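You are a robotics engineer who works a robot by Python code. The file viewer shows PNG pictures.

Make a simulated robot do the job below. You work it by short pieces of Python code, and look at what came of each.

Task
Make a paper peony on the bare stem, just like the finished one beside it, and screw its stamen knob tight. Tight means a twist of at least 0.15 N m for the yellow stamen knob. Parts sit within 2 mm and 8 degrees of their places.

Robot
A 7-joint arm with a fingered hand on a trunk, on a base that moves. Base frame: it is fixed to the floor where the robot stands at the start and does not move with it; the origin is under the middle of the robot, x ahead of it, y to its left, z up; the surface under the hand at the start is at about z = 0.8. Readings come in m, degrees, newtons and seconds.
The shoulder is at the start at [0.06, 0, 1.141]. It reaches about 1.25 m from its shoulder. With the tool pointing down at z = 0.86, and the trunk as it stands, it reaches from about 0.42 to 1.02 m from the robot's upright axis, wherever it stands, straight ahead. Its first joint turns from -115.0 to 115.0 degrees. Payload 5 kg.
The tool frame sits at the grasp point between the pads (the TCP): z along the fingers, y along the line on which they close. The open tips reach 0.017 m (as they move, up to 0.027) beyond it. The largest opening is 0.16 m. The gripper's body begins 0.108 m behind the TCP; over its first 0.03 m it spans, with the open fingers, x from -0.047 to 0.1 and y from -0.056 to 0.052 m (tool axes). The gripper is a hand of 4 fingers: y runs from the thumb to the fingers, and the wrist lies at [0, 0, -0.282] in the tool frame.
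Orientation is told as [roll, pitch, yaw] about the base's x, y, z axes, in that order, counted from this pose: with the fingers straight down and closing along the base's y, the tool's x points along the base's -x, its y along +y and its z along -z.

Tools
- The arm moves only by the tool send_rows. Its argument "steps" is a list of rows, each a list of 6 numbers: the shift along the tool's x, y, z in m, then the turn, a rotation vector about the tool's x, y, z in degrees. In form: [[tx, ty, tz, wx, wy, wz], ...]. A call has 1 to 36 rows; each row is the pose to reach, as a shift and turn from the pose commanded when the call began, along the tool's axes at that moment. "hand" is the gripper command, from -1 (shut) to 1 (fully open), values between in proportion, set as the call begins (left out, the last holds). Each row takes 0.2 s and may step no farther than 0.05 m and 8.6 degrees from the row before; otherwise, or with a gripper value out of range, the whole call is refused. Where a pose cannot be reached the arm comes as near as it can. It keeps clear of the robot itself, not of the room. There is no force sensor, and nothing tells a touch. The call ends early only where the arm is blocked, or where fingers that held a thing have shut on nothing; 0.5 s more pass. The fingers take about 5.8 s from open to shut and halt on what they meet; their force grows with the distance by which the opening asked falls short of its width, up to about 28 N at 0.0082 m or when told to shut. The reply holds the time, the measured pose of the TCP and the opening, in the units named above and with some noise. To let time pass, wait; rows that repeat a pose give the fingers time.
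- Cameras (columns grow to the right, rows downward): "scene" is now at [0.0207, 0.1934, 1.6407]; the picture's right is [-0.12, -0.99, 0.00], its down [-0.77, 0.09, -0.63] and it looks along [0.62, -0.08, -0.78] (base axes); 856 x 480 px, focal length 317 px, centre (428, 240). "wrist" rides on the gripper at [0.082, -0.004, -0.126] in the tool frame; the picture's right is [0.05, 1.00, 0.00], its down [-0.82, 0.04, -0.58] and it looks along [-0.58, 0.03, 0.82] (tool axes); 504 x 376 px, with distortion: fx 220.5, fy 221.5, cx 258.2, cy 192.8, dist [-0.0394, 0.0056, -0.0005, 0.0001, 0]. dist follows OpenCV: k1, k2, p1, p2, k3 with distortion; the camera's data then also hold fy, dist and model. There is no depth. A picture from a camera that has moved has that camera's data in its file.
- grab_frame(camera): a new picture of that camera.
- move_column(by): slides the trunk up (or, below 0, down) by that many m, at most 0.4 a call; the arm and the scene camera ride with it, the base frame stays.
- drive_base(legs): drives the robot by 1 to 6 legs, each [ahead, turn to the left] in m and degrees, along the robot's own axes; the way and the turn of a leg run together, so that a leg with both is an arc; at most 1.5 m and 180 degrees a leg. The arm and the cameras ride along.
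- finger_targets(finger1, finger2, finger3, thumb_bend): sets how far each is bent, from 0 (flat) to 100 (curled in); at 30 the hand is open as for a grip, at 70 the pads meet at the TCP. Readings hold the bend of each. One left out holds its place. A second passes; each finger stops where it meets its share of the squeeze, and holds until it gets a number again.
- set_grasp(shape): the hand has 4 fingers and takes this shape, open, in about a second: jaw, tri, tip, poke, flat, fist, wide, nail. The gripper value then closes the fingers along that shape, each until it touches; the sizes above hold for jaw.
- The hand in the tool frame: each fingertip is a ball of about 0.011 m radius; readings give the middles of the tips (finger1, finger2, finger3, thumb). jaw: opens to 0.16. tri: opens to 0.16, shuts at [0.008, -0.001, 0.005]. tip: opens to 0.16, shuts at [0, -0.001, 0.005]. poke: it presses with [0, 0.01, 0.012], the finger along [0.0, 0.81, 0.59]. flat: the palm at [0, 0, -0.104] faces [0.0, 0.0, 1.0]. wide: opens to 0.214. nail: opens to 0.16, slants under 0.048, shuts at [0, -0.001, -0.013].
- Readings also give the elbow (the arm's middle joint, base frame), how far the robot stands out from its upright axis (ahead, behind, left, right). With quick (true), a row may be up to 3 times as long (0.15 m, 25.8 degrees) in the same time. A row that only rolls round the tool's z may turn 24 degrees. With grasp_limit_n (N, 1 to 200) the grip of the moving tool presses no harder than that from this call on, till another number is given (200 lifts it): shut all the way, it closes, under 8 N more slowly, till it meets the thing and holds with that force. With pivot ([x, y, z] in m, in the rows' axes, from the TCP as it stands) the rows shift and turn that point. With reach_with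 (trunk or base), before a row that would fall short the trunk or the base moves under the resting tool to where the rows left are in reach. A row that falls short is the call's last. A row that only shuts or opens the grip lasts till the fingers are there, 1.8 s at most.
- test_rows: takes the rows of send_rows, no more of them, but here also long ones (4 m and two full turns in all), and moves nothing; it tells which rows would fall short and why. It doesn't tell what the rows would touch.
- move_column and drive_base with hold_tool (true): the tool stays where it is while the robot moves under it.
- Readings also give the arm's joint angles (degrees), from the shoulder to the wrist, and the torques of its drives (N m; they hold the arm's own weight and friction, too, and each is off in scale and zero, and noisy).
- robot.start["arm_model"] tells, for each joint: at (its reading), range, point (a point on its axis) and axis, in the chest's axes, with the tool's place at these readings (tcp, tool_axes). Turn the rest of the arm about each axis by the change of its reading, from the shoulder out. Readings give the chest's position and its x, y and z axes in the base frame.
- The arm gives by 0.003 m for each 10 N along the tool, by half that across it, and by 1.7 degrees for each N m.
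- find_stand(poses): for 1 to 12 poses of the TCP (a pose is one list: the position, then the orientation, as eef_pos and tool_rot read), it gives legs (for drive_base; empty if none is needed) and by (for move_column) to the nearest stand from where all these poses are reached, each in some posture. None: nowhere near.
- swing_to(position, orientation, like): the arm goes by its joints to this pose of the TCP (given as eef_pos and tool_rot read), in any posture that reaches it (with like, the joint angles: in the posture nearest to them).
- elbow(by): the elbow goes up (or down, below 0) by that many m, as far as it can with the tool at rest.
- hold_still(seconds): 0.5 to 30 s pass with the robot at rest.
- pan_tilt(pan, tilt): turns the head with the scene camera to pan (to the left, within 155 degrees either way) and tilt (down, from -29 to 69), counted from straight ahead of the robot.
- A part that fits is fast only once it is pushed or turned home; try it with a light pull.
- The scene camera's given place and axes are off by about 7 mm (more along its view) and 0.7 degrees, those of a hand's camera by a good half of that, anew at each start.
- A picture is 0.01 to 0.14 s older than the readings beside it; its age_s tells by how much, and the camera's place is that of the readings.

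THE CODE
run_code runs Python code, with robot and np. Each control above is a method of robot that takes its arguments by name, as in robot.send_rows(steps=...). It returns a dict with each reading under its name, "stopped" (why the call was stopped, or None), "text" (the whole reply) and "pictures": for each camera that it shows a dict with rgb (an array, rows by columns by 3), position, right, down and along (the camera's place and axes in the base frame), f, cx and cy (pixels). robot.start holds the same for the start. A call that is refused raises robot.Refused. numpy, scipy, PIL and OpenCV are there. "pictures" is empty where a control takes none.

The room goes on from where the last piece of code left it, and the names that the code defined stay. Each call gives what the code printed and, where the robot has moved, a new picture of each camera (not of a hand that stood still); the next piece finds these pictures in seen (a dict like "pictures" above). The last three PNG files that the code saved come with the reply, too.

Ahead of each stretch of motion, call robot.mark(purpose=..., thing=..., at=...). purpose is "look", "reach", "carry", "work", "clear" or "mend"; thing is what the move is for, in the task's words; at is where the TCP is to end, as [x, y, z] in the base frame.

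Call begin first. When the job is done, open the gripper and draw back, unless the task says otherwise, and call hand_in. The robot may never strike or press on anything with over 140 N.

Request:
begin()

```text
The code runs in /workdir/runs/start0.
t: 0.0
eef_pos: [0.6898, 0.0843, 1.138]
tool_rot: [0.1, 0.0, 0.0]
opening: 0.1598
shape: jaw
bend: [30.0, 30.0, 30.0, 30.0]
fingertips: [[0.0294, 0.0903, 0.0073], [0.0003, 0.0903, 0.0068], [-0.029, 0.0892, 0.0074], [-0.0006, -0.0924, 0.0042]]
joint angles: [6.9, 20.4, 18.4, 98.4, -7.2, 62.3, -76.2]
joint torques: [-1.15, -32.12, 1.71, -15.47, -0.15, 0.15, 0.41]
elbow: [0.273, -0.012, 1.5938]
trunk travel left (down, up): [-0.496, 0.494]
robot x, y, heading: [0.0031, -0.0013, 0.2]
stands out: [0.748, 0.31, 0.35, 0.35]
chest position: [0.0, 0.0002, 1.1417]
chest axes: [[1.0, 0.0, -0.0001], [0.0, 1.0, -0.0001], [0.0001, 0.0001, 1.0]]
head pan, tilt: [-7.0, 51.0]
at 0 s; pictures: scene, wrist
```

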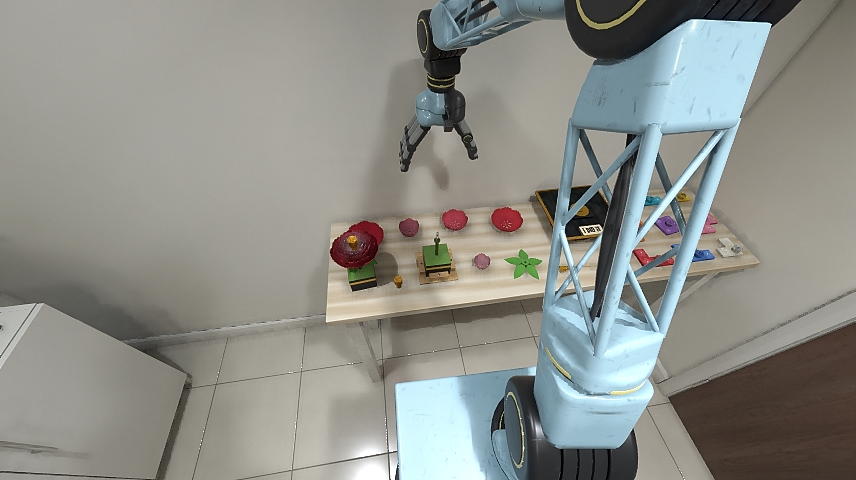

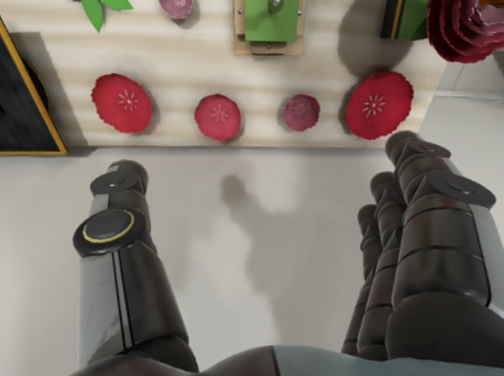

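```python
from PIL import Image
import cv2, json
print(robot.start.keys())
print(robot.start['arm_model'])
P=robot.start['pictures']
for k,v in P.items():
    print(k,{a:b for a,b in v.items() if a!='rgb'})
def crop(p,box,s,name):
    im=Image.fromarray(np.asarray(p['rgb']).astype(np.uint8)).crop(box)
    im=im.resize((im.width*s,im.height*s),Image.LANCZOS); im.save(name)
crop(P['scene'],(320,190,580,330),6,'a.png')
crop(P['wrist'],(0,0,504,188),3,'b.png')
```

```text
dict_keys(['stopped', 'text', 't', 'eef_pos', 'tool_rot', 'opening', 'shape', 'bend', 'fingertips', 'joint angles', 'joint torques', 'elbow', 'trunk travel left (down, up)', 'robot x, y, heading', 'stands out', 'chest position', 'chest axes', 'head pan, tilt', 'pictures', 'arm_model'])
{'at': [6.92, 20.43, 18.42, 98.41, -7.19, 62.3, -76.24], 'range': [[-112.0, 112.0], [-18.0, 155.0], [-147.0, 147.0], [2.0, 147.0], [-164.0, 164.0], [-115.0, 115.0], [-172.0, 172.0]], 'point': [[0.0599, -0.0001, -0.0999], [0.0599, -0.0001, 0.0001], [0.1118, -0.0064, 0.1404], [0.2727, -0.0122, 0.4536], [0.4201, 0.0183, 0.423], [0.6896, 0.0843, 0.2774], [0.6897, 0.0843, 0.2074]], 'axis': [[0.0001, 0.0001, -1.0], [0.1204, 0.9927, 0.0001], [0.3465, -0.0421, 0.9371], [-0.1796, 0.9775, 0.1104], [0.8601, 0.2105, -0.4647], [-0.238, 0.9713, -0.0005], [0.0003, -0.0005, -1.0]], 'slides': [False, False, False, False, False, False, False], 'tcp': [0.6897, 0.0842, -0.0043], 'tool_axes': [[-1.0, -0.0002, -0.0003], [-0.0002, 1.0, -0.0005], [0.0003, -0.0005, -1.0]]}
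scene {'position': array([0.0207, 0.1934, 1.6407]), 'right': array([-1.218e-01, -9.926e-01,  1.000e-04]), 'down': array([-0.7719,  0.0947, -0.6286]), 'along': array([ 0.624 , -0.0767, -0.7777]), 'f': 317.2, 'cx': 428.0, 'cy': 240.0, 'age_s': 0.025}
wrist {'position': array([0.6088, 0.0788, 1.2626]), 'right': array([-5.230e-02,  9.987e-01,  5.000e-04]), 'down': array([0.8157, 0.0425, 0.577 ]), 'along': array([ 0.5761,  0.0305, -0.8168]), 'f': 220.5, 'cx': 258.2, 'cy': 192.8, 'fy': 221.5, 'dist': array([-0.0394,  0.0056, -0.0005,  0.0001,  0.    ]), 'model': 'radial', 'age_s': 0.049}
at 0 s; pictures: a.png, b.png
```

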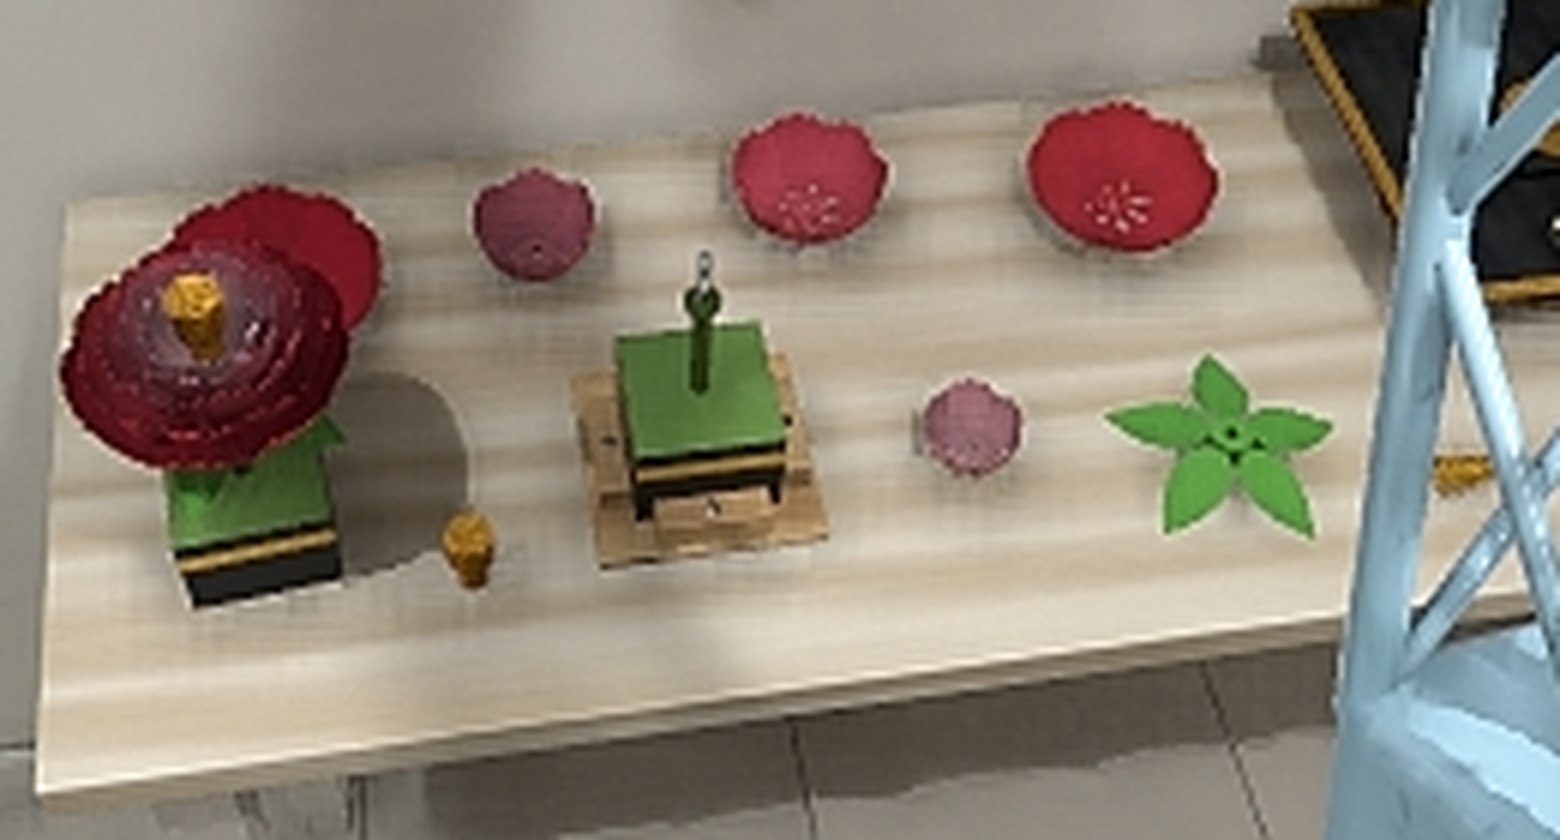

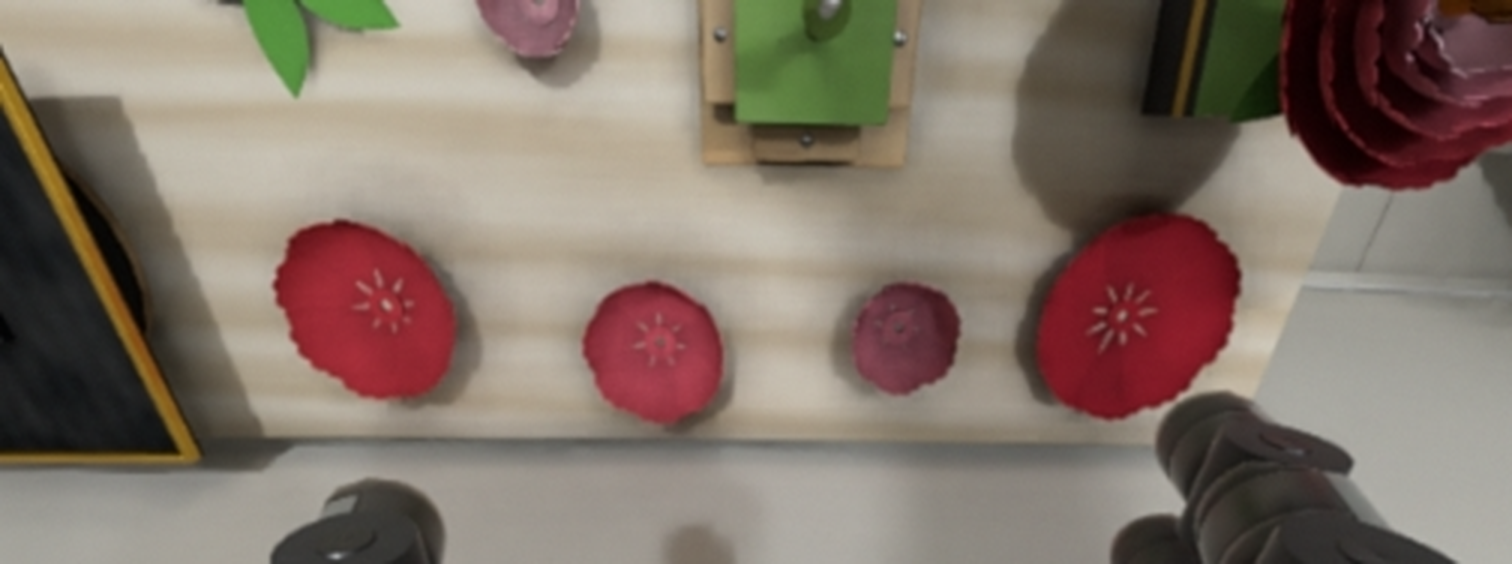

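```python
from scipy.spatial.transform import Rotation as Rot
np.set_printoptions(precision=4,suppress=True,linewidth=150)
def camR(p): return np.stack([p['right'],p['down'],p['along']],1)
def Kd(p):
    K=np.array([[p['f'],0,p['cx']],[0,p.get('fy',p['f']),p['cy']],[0,0,1.]]); 
    return K,np.array(p.get('dist',np.zeros(5)),float)
def ray(p,uv):
    K,d=Kd(p)
    n=cv2.undistortPoints(np.array(uv,float).reshape(-1,1,2),K,d).reshape(-1,2)
    v=np.c_[n,np.ones(len(n))]@camR(p).T
    v/=np.linalg.norm(v,axis=1,keepdims=True)
    return v[0] if np.ndim(uv)==1 else v
def onz(p,uv,z):
    v=ray(p,uv); o=np.array(p['position'])
    return o+v*((z-o[2])/v[...,2])[...,None]
def proj(p,X):
    K,d=Kd(p); X=np.array(X,float)
    c=(X.reshape(-1,3)-p['position'])@camR(p)
    uv=cv2.projectPoints(c,np.zeros(3),np.zeros(3),K,d)[0].reshape(-1,2)
    return uv[0] if X.ndim==1 else uv
def tri(obs):
    A=np.zeros((3,3));b=np.zeros(3)
    for p,uv in obs:
        v=ray(p,uv);M=np.eye(3)-np.outer(v,v);A+=M;b+=M@p['position']
    X=np.linalg.solve(A,b)
    return X,[np.round(proj(p,X)-uv,1) for p,uv in obs]
def avg(cam,n=8):
    fs=[robot.grab_frame(camera=cam)['pictures'][cam] for i in range(n)]
    p=dict(fs[-1]); p['rgb']=np.mean([np.asarray(f['rgb'],float) for f in fs],0)
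    for k in ['position','right','down','along']: p[k]=np.mean([f[k] for f in fs],0)
    return p
from PIL import ImageDraw
def crop(p,box,s,name=None,grid=10,pts=None,gain=1,gamma=1):
    a=np.clip((np.asarray(p['rgb'],float)/255)**gamma*255*gain,0,255).astype(np.uint8)
    im=Image.fromarray(a).crop(box)
    im=im.resize((im.width*s,im.height*s),Image.BICUBIC)
    d=ImageDraw.Draw(im)
    if grid:
        for u in range(-(-box[0]//grid)*grid,box[2],grid):
            x=(u-box[0]+.5)*s; d.line([x,0,x,8],fill=(0,0,255)); d.text((x+2,8),str(u),fill=(0,0,255))
        for v in range(-(-box[1]//grid)*grid,box[3],grid):
            y=(v-box[1]+.5)*s; d.line([0,y,8,y],fill=(0,0,255)); d.text((10,y-5),str(v),fill=(0,0,255))
    if pts is not None:
        for u,v in np.array(pts).reshape(-1,2):
            x=(u-box[0]+.5)*s;y=(v-box[1]+.5)*s; d.ellipse([x-1.5,y-1.5,x+1.5,y+1.5],fill=(0,255,255))
    if name: im.save(name)
    return im
r=robot.grab_frame(camera='scene'); print(r['text'])
S0=avg('scene',12); W0=avg('wrist',12)
crop(S0,(320,205,470,300),10,'a.png')
crop(S0,(435,195,600,290),10,'b.png')
crop(S0,(520,170,780,300),6,'c.png')
print(robot.grab_frame(camera='scene')['text'])
```

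```text
taken
taken
at 0 s; pictures: a.png, b.png, c.png
```

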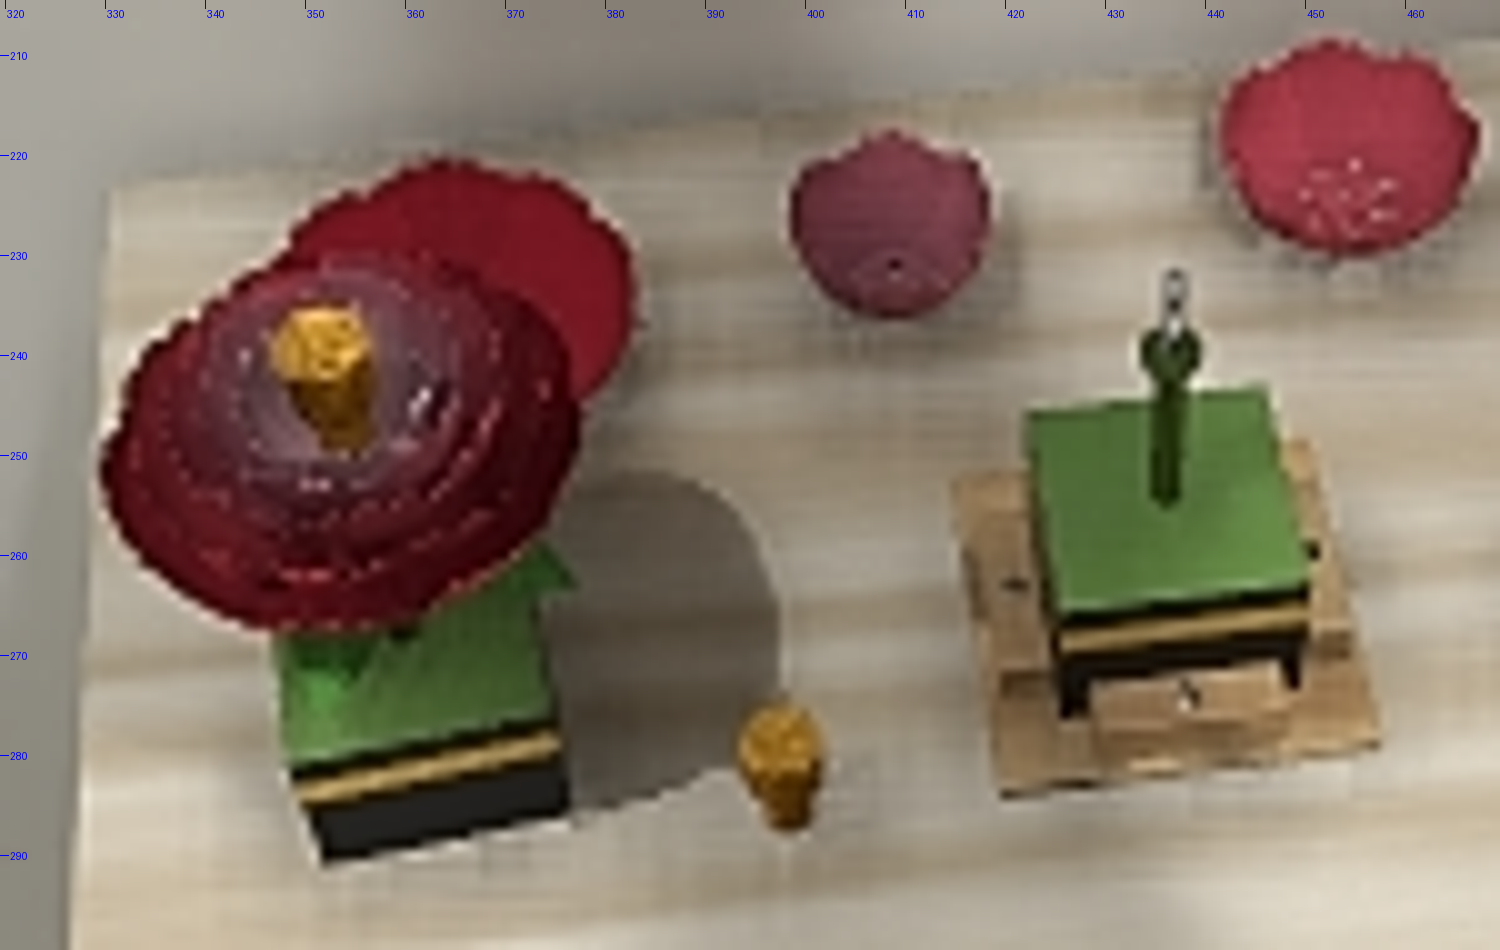

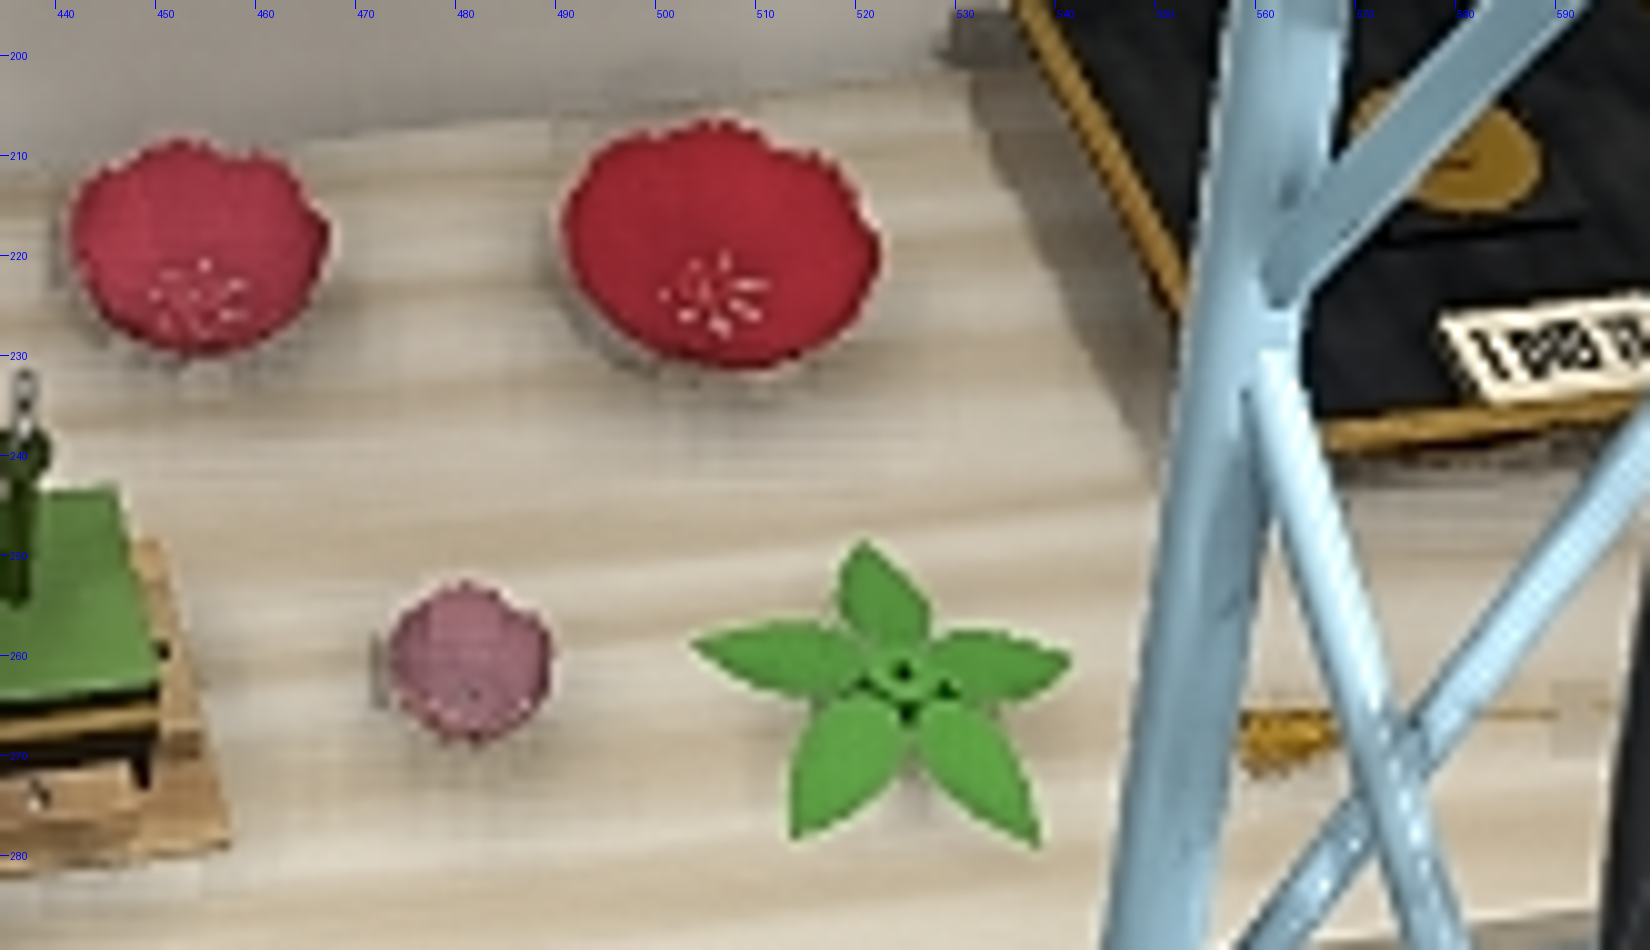

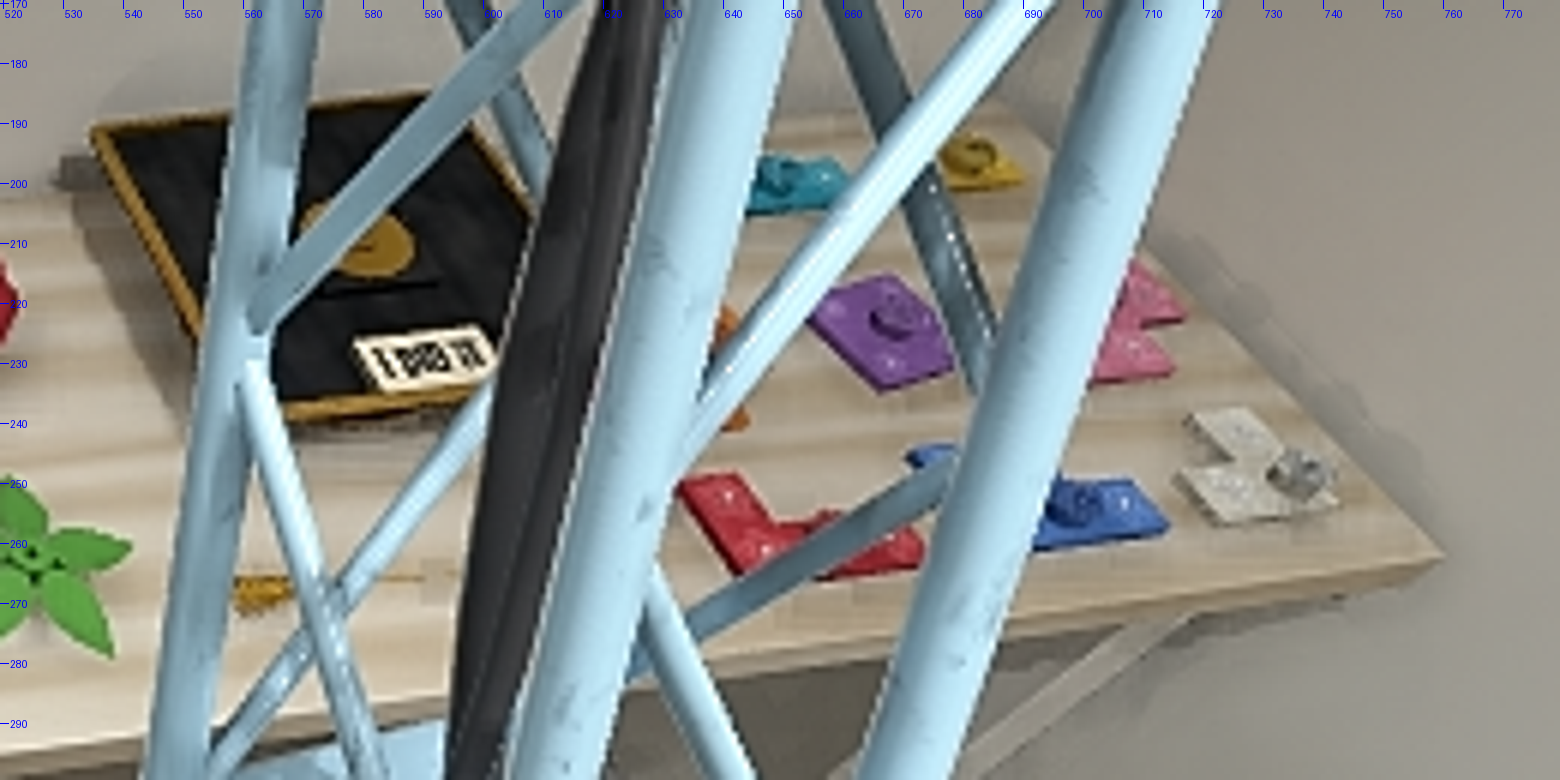

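```python
crop(W0,(70,0,250,150),8,'a.png')
crop(W0,(225,0,425,150),8,'b.png')
crop(W0,(375,0,504,80),10,'c.png',gamma=.6)
```

```text
at 0 s; pictures: a.png, b.png, c.png
```

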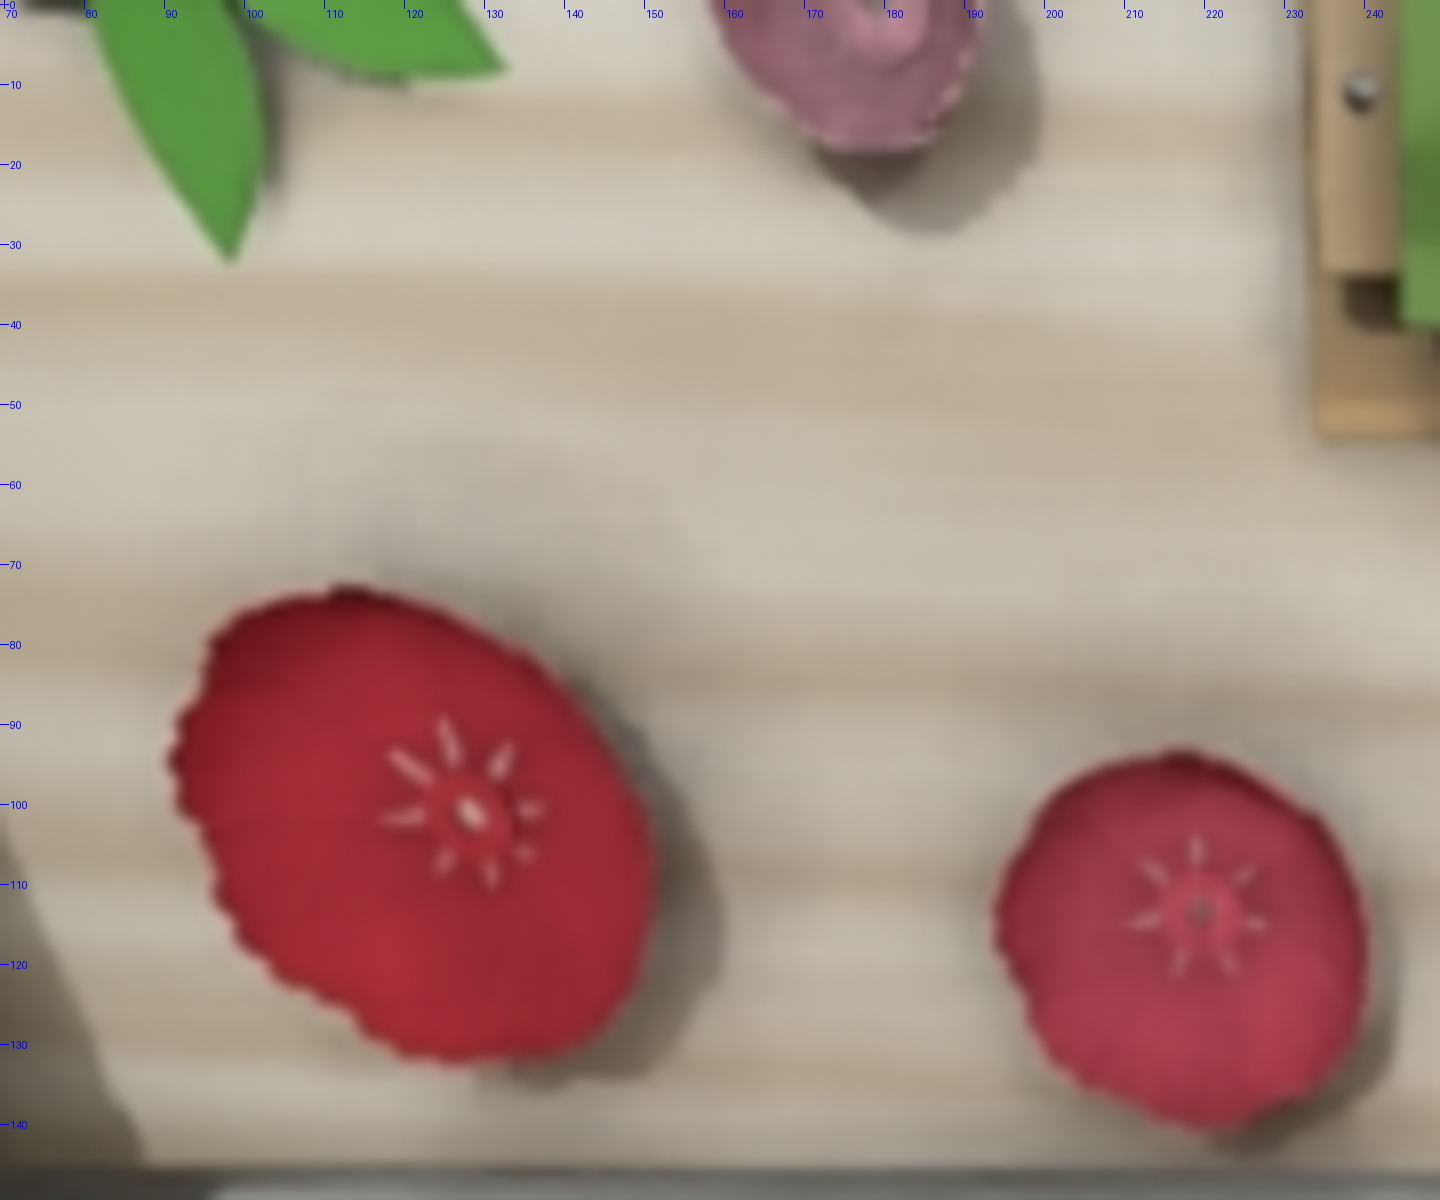

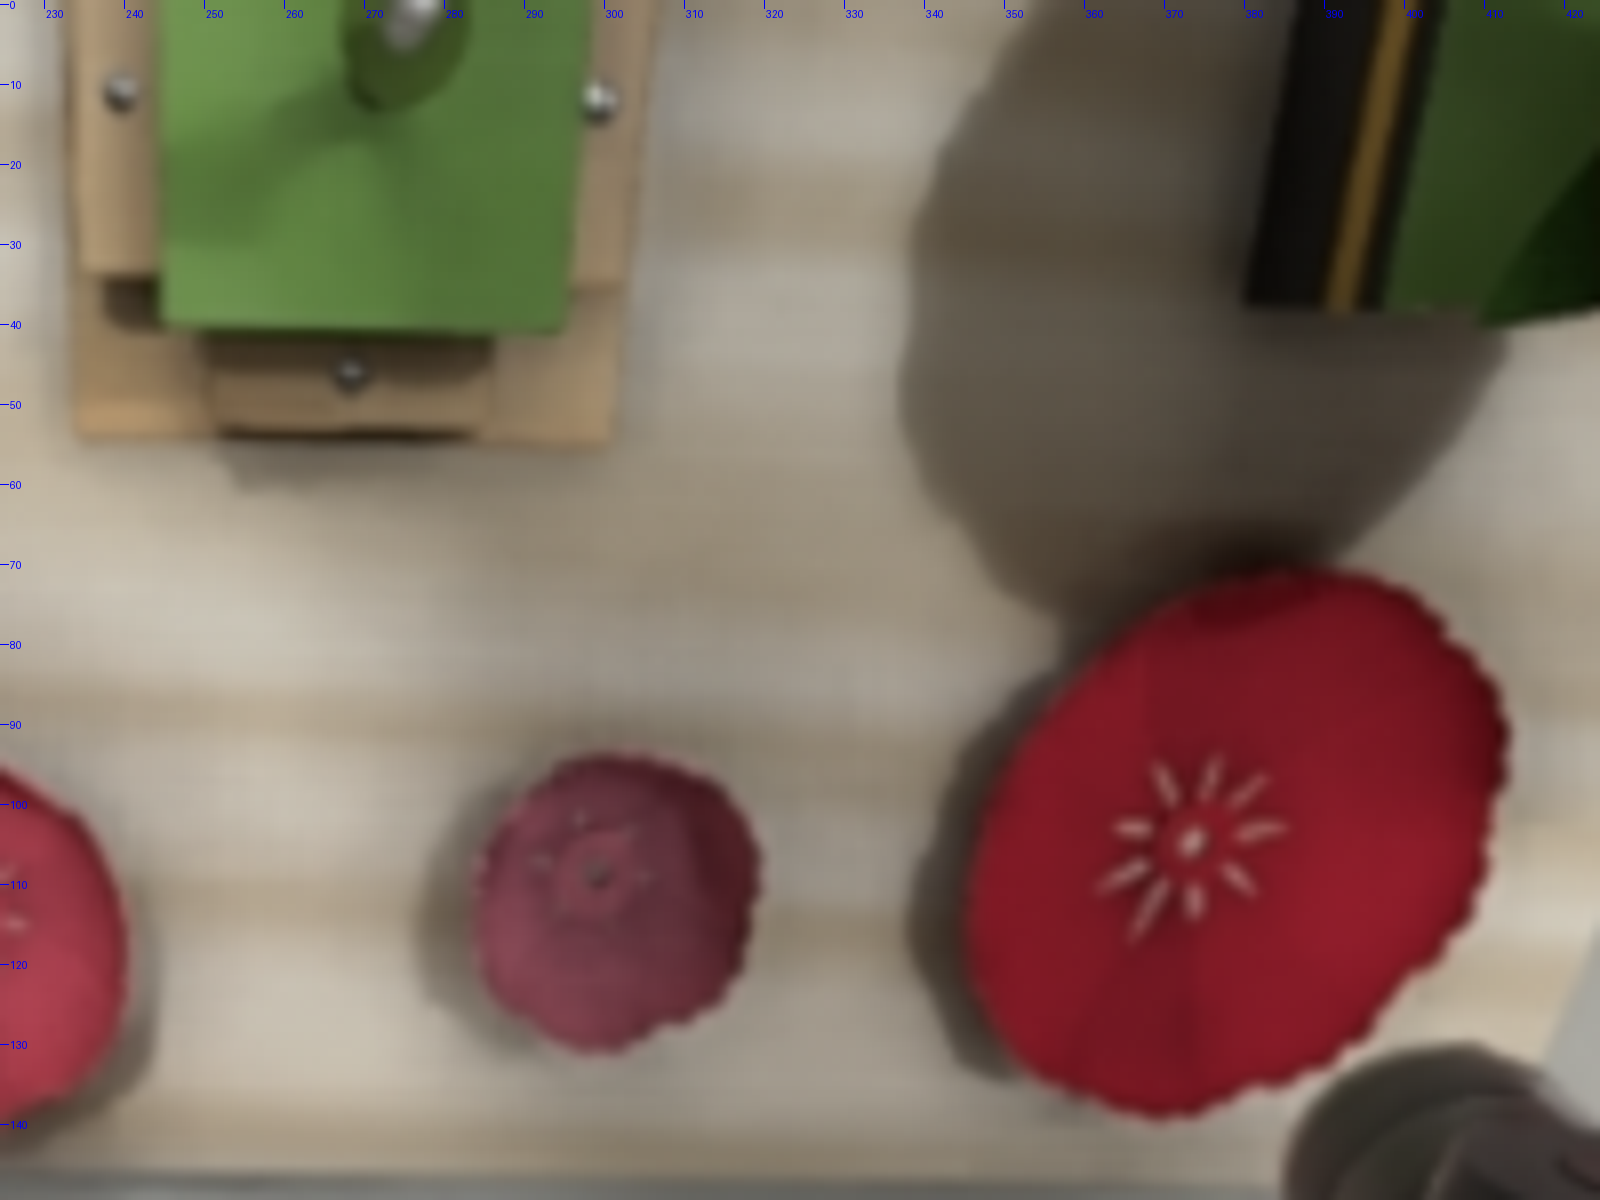

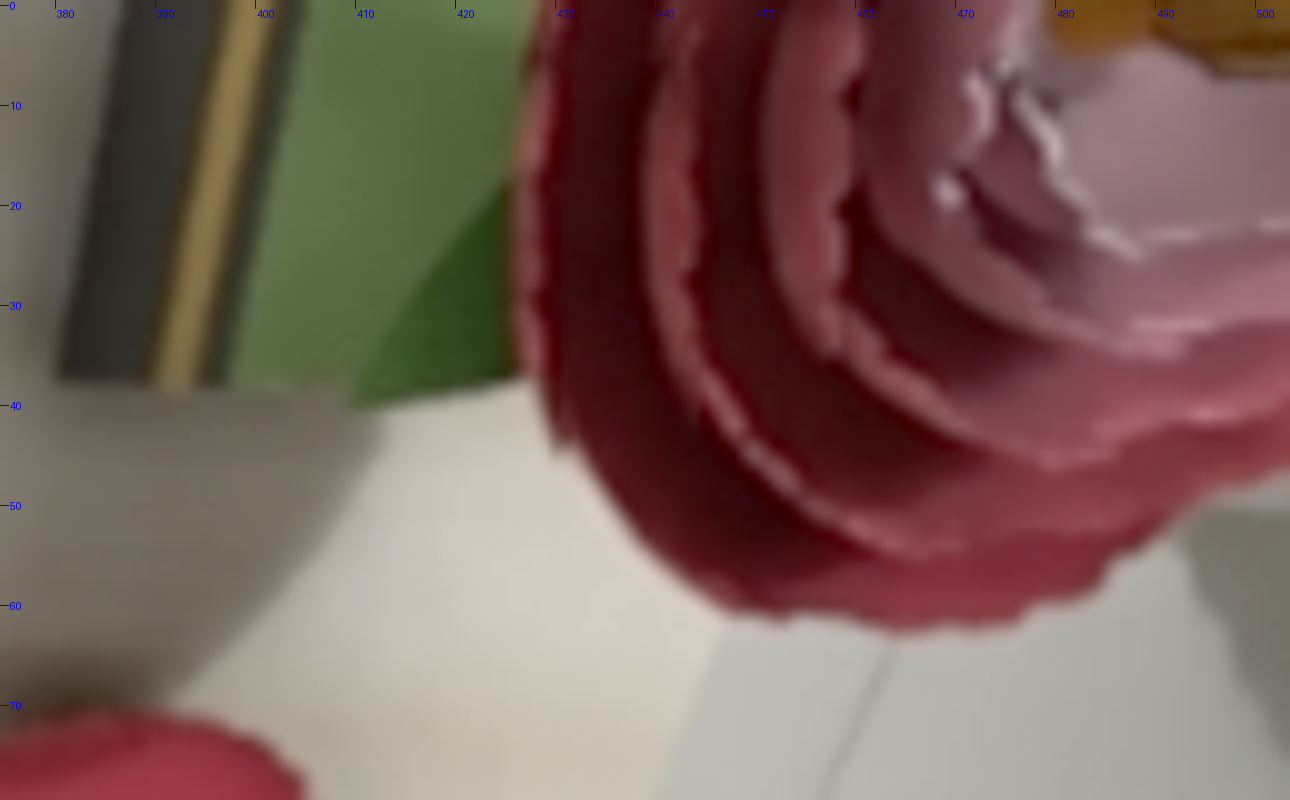

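```python
M={'c2':((505.8,224),(128.3,101.2)),'c3':((454.2,224.7),(219.6,113.5)),'c4':((409,230.9),(299.3,108.7)),'c5':((481.8,263.8),(178.5,-0.5)),
'leaf1':((520.8,248.3),(98.3,32.6)),'leaf2':((503.5,258.7),(133.4,8.2)),
'potFL':((422,245.6),(294.7,41.2)),'potFR':((446.1,243),(244.3,40)),'scrL':((421,262.7),(299.4,12.3)),'scrR':((450.8,259.4),(239.6,11.2)),
'brdFL':((414.4,252.3),(301.3,55)),'brdFR':((450,248.3),(233.8,54.3)),'pin':((437,232),(277.5,-1))}
for k,(a,b) in M.items(): print(k,*tri([(S0,a),(W0,b)]))
for k,uv in {'knobbase':(398.5,285.5),'tblNL':(326.3,322),'tblFL':(330.4,223),'modelbaseNL':(351.8,291),'modelbaseNR':(376.4,285.8)}.items(): print(k,onz(S0,uv,0.8))
print(onz(S0,(524.8,261.6),.82),onz(W0,(373.5,104.6),.803))
for z in [.83,.84,.85]: print(onz(S0,(397.6,278.5),z))
for z in [.95,.97,1.0,1.02]: print(onz(S0,(351.7,238.7),z))
```

```text
c2 [ 0.7189 -0.1658  0.8188] [array([ 0.3, -0.2]), array([ 0.6, -0.2])]
c3 [0.7345 0.012  0.8214] [array([ 0.7, -0.1]), array([1.2, 0.1])]
c4 [0.7174 0.1678 0.8278] [array([1.3, 0.4]), array([2.2, 1.1])]
c5 [ 0.5629 -0.045   0.8212] [array([ 0.6, -0.2]), array([1.2, 0.1])]
leaf1 [ 0.6097 -0.1861  0.8191] [array([ 0.6, -0.4]), array([ 1.3, -0.2])]
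leaf2 [ 0.5757 -0.1188  0.8188] [array([ 0.6, -0.3]), array([ 1.3, -0.1])]
potFL [0.6095 0.1356 0.8809] [array([1.3, 0.2]), array([2.5, 1. ])]
potFR [0.6114 0.062  0.8811] [array([ 1., -0.]), array([2. , 0.5])]
scrL [0.5726 0.1429 0.8442] [array([1.4, 0.2]), array([2.6, 1. ])]
scrR [0.5755 0.0518 0.8433] [array([ 0.9, -0.1]), array([1.7, 0.4])]
brdFL [0.6288 0.1581 0.8243] [array([1.4, 0.3]), array([2.4, 1. ])]
brdFR [0.6332 0.0423 0.8234] [array([ 1.2, -0.1]), array([2.2, 0.4])]
pin [0.575  0.0983 0.9803] [array([0.8, 0. ]), array([2.1, 0.7])]
knobbase [0.5289 0.2217 0.8   ]
tblNL [0.4351 0.4313 0.8   ]
tblFL [0.8149 0.4461 0.8   ]
modelbaseNL [0.5269 0.3627 0.8   ]
modelbaseNR [0.536  0.2887 0.8   ]
[ 0.5551 -0.1799  0.82  ] [0.7044 0.3169 0.803 ]
[0.5352 0.2218 0.83  ]
[0.5289 0.2215 0.84  ]
[0.5225 0.2211 0.85  ]
[0.6056 0.3375 0.95  ]
[0.5887 0.3333 0.97  ]
[0.5633 0.327  1.    ]
[0.5464 0.3229 1.02  ]
at 0 s; pictures: none, as the robot has not moved
```

```python
fs=[robot.grab_frame(camera='wrist') for i in range(6)]
print(fs[0].keys())
for f in fs: print(f['pictures']['wrist']['position'],f['pictures']['wrist']['along'],f['pictures']['wrist']['right'])
from scipy.optimize import least_squares
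from scipy import ndimage as ndi
def redness(p):
    a=np.asarray(p['rgb'],float); return (a[...,0]-a[...,1])/(a[...,0]+a[...,1]+1)
def blob(mask,seed):
    l,n=ndi.label(mask); m=ndi.binary_fill_holes(l==l[int(seed[1]),int(seed[0])]); return m
def contour(val,thr,seed,s=4):
    v=cv2.resize(val.astype(np.float32),None,fx=s,fy=s,interpolation=cv2.INTER_LINEAR)
    m=blob(v>thr,((seed[0]+.5)*s,(seed[1]+.5)*s))
    c=max(cv2.findContours(m.astype(np.uint8),cv2.RETR_EXTERNAL,cv2.CHAIN_APPROX_NONE)[0],key=len)[:,0,:]
    return (c+.5)/s-.5
def rg(p):
    a=np.asarray(p['rgb'],float); return a[...,0]-a[...,1]
for k,(sa,sb,th) in {'c2':((505,213),(110,100),60),'c3':((453,215),(210,125),55),'c4':((408,224),(305,120),35)}.items():
    ca=contour(rg(S0),th,sa);cb=contour(rg(W0),th,sb)
    ca=ca[ca[:,1]<ca[:,1].mean()+3]
    def res(x): return np.r_[np.linalg.norm(onz(S0,ca,x[2])[:,:2]-x[:2],axis=1)-x[3],np.linalg.norm(onz(W0,cb,x[2])[:,:2]-x[:2]-[0,x[4]],axis=1)-x[3]]
    s=least_squares(res,[.72,0,.85,.05,0]);print(k,s.x,np.std(s.fun))
crop(S0,(380,0,500,190),6,'a.png')
crop(S0,(320,205,400,300),12,'b.png',gamma=.6)
```

```text
dict_keys(['stopped', 'text', 'taken', 'pictures'])
[0.6088 0.0788 1.2626] [ 0.5761  0.0305 -0.8168] [-0.0523  0.9987  0.0005]
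[0.6088 0.0788 1.2626] [ 0.5761  0.0305 -0.8168] [-0.0523  0.9987  0.0005]
[0.6088 0.0788 1.2626] [ 0.5761  0.0305 -0.8168] [-0.0523  0.9987  0.0005]
[0.6088 0.0788 1.2626] [ 0.5761  0.0305 -0.8168] [-0.0523  0.9987  0.0005]
[0.6088 0.0788 1.2626] [ 0.5761  0.0305 -0.8168] [-0.0523  0.9987  0.0005]
[0.6088 0.0788 1.2626] [ 0.5761  0.0305 -0.8168] [-0.0523  0.9987  0.0005]
c2 [177.3608 -17.7526   1.2723 177.8934  37.9338] 0.004674294471815596
c3 [ 0.7337  0.0168  0.8564  0.0415 -0.0055] 0.000920395772519233
c4 [43.3345 -5.3197  1.2785 43.3358 -1.8258] 0.0036818311635099226
at 0 s; pictures: a.png, b.png
```

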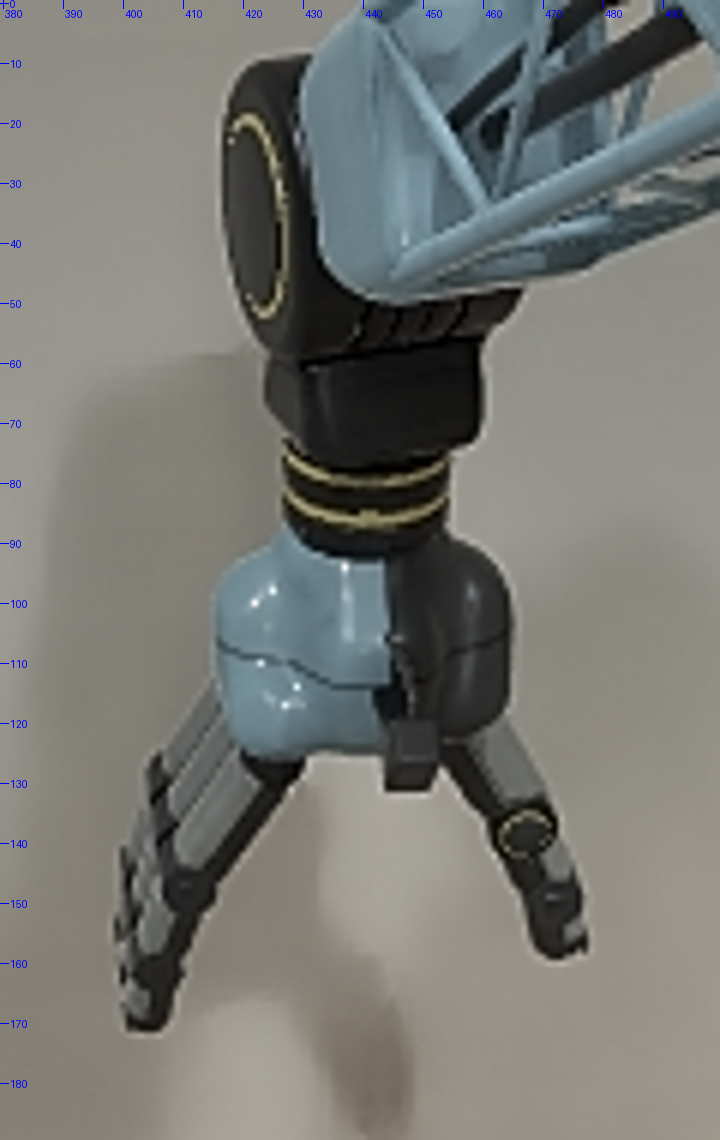

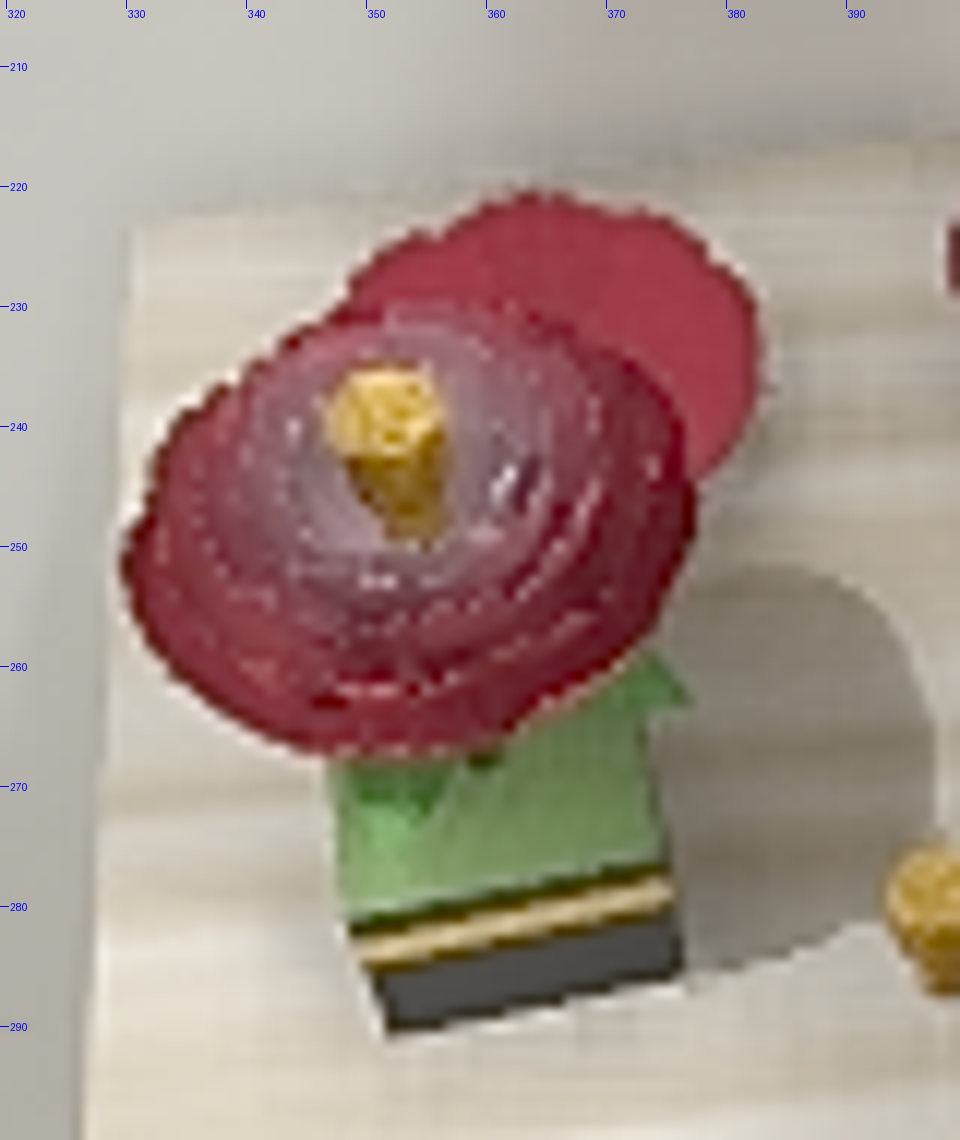

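```python
R0=np.diag([-1.,1,-1])
def Rof(rpy): return Rot.from_euler('xyz',rpy,degrees=True).as_matrix()@R0
def rpyof(R): return Rot.from_matrix(R@R0.T).as_euler('xyz',degrees=True)
def show(r,keys=('t','eef_pos','tool_rot','opening','bend','fingertips','joint angles','joint torques','chest position','stopped')):
    for k in keys: print(k,r.get(k))
robot.mark(purpose='look',thing='finished peony and bare stem',at=[0.69,0.084,1.138])
r=robot.move_column(by=-0.35,hold_tool=True); show(r)
S1=avg('scene',12); W1=avg('wrist',12)
print(S1['position'],S1['along'],W1['position'],W1['along'],W1['right'])
uv=proj(S1,[0.575,0.098,.93]);print(uv)
crop(S1,(270,70,480,230),7,'a.png',gamma=.8)
crop(S1,(400,70,610,230),7,'b.png',gamma=.8)
```

```text
t 5.7
eef_pos [0.6896, 0.0839, 1.1384]
tool_rot [0.1, 0.0, 0.0]
opening 0.1598
bend [30.0, 30.0, 30.0, 30.0]
fingertips [[0.0294, 0.0903, 0.0073], [0.0003, 0.0903, 0.0068], [-0.029, 0.0892, 0.0074], [-0.0006, -0.0924, 0.0042]]
joint angles [4.3, 19.8, 19.3, 54.9, -6.8, 106.3, -77.9]
joint torques [-1.83, -32.19, 1.92, -14.39, -0.15, 0.08, 0.39]
chest position [-0.0007, -0.0006, 0.7923]
stopped None
[0.0205 0.1933 1.292 ] [ 0.6241 -0.0767 -0.7776] [0.6086 0.0785 1.2629] [ 0.5761  0.0304 -0.8168] [-0.0523  0.9987  0.0004]
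[441.486  135.3953]
at 6 s; pictures: scene, wrist, a.png, b.png
```

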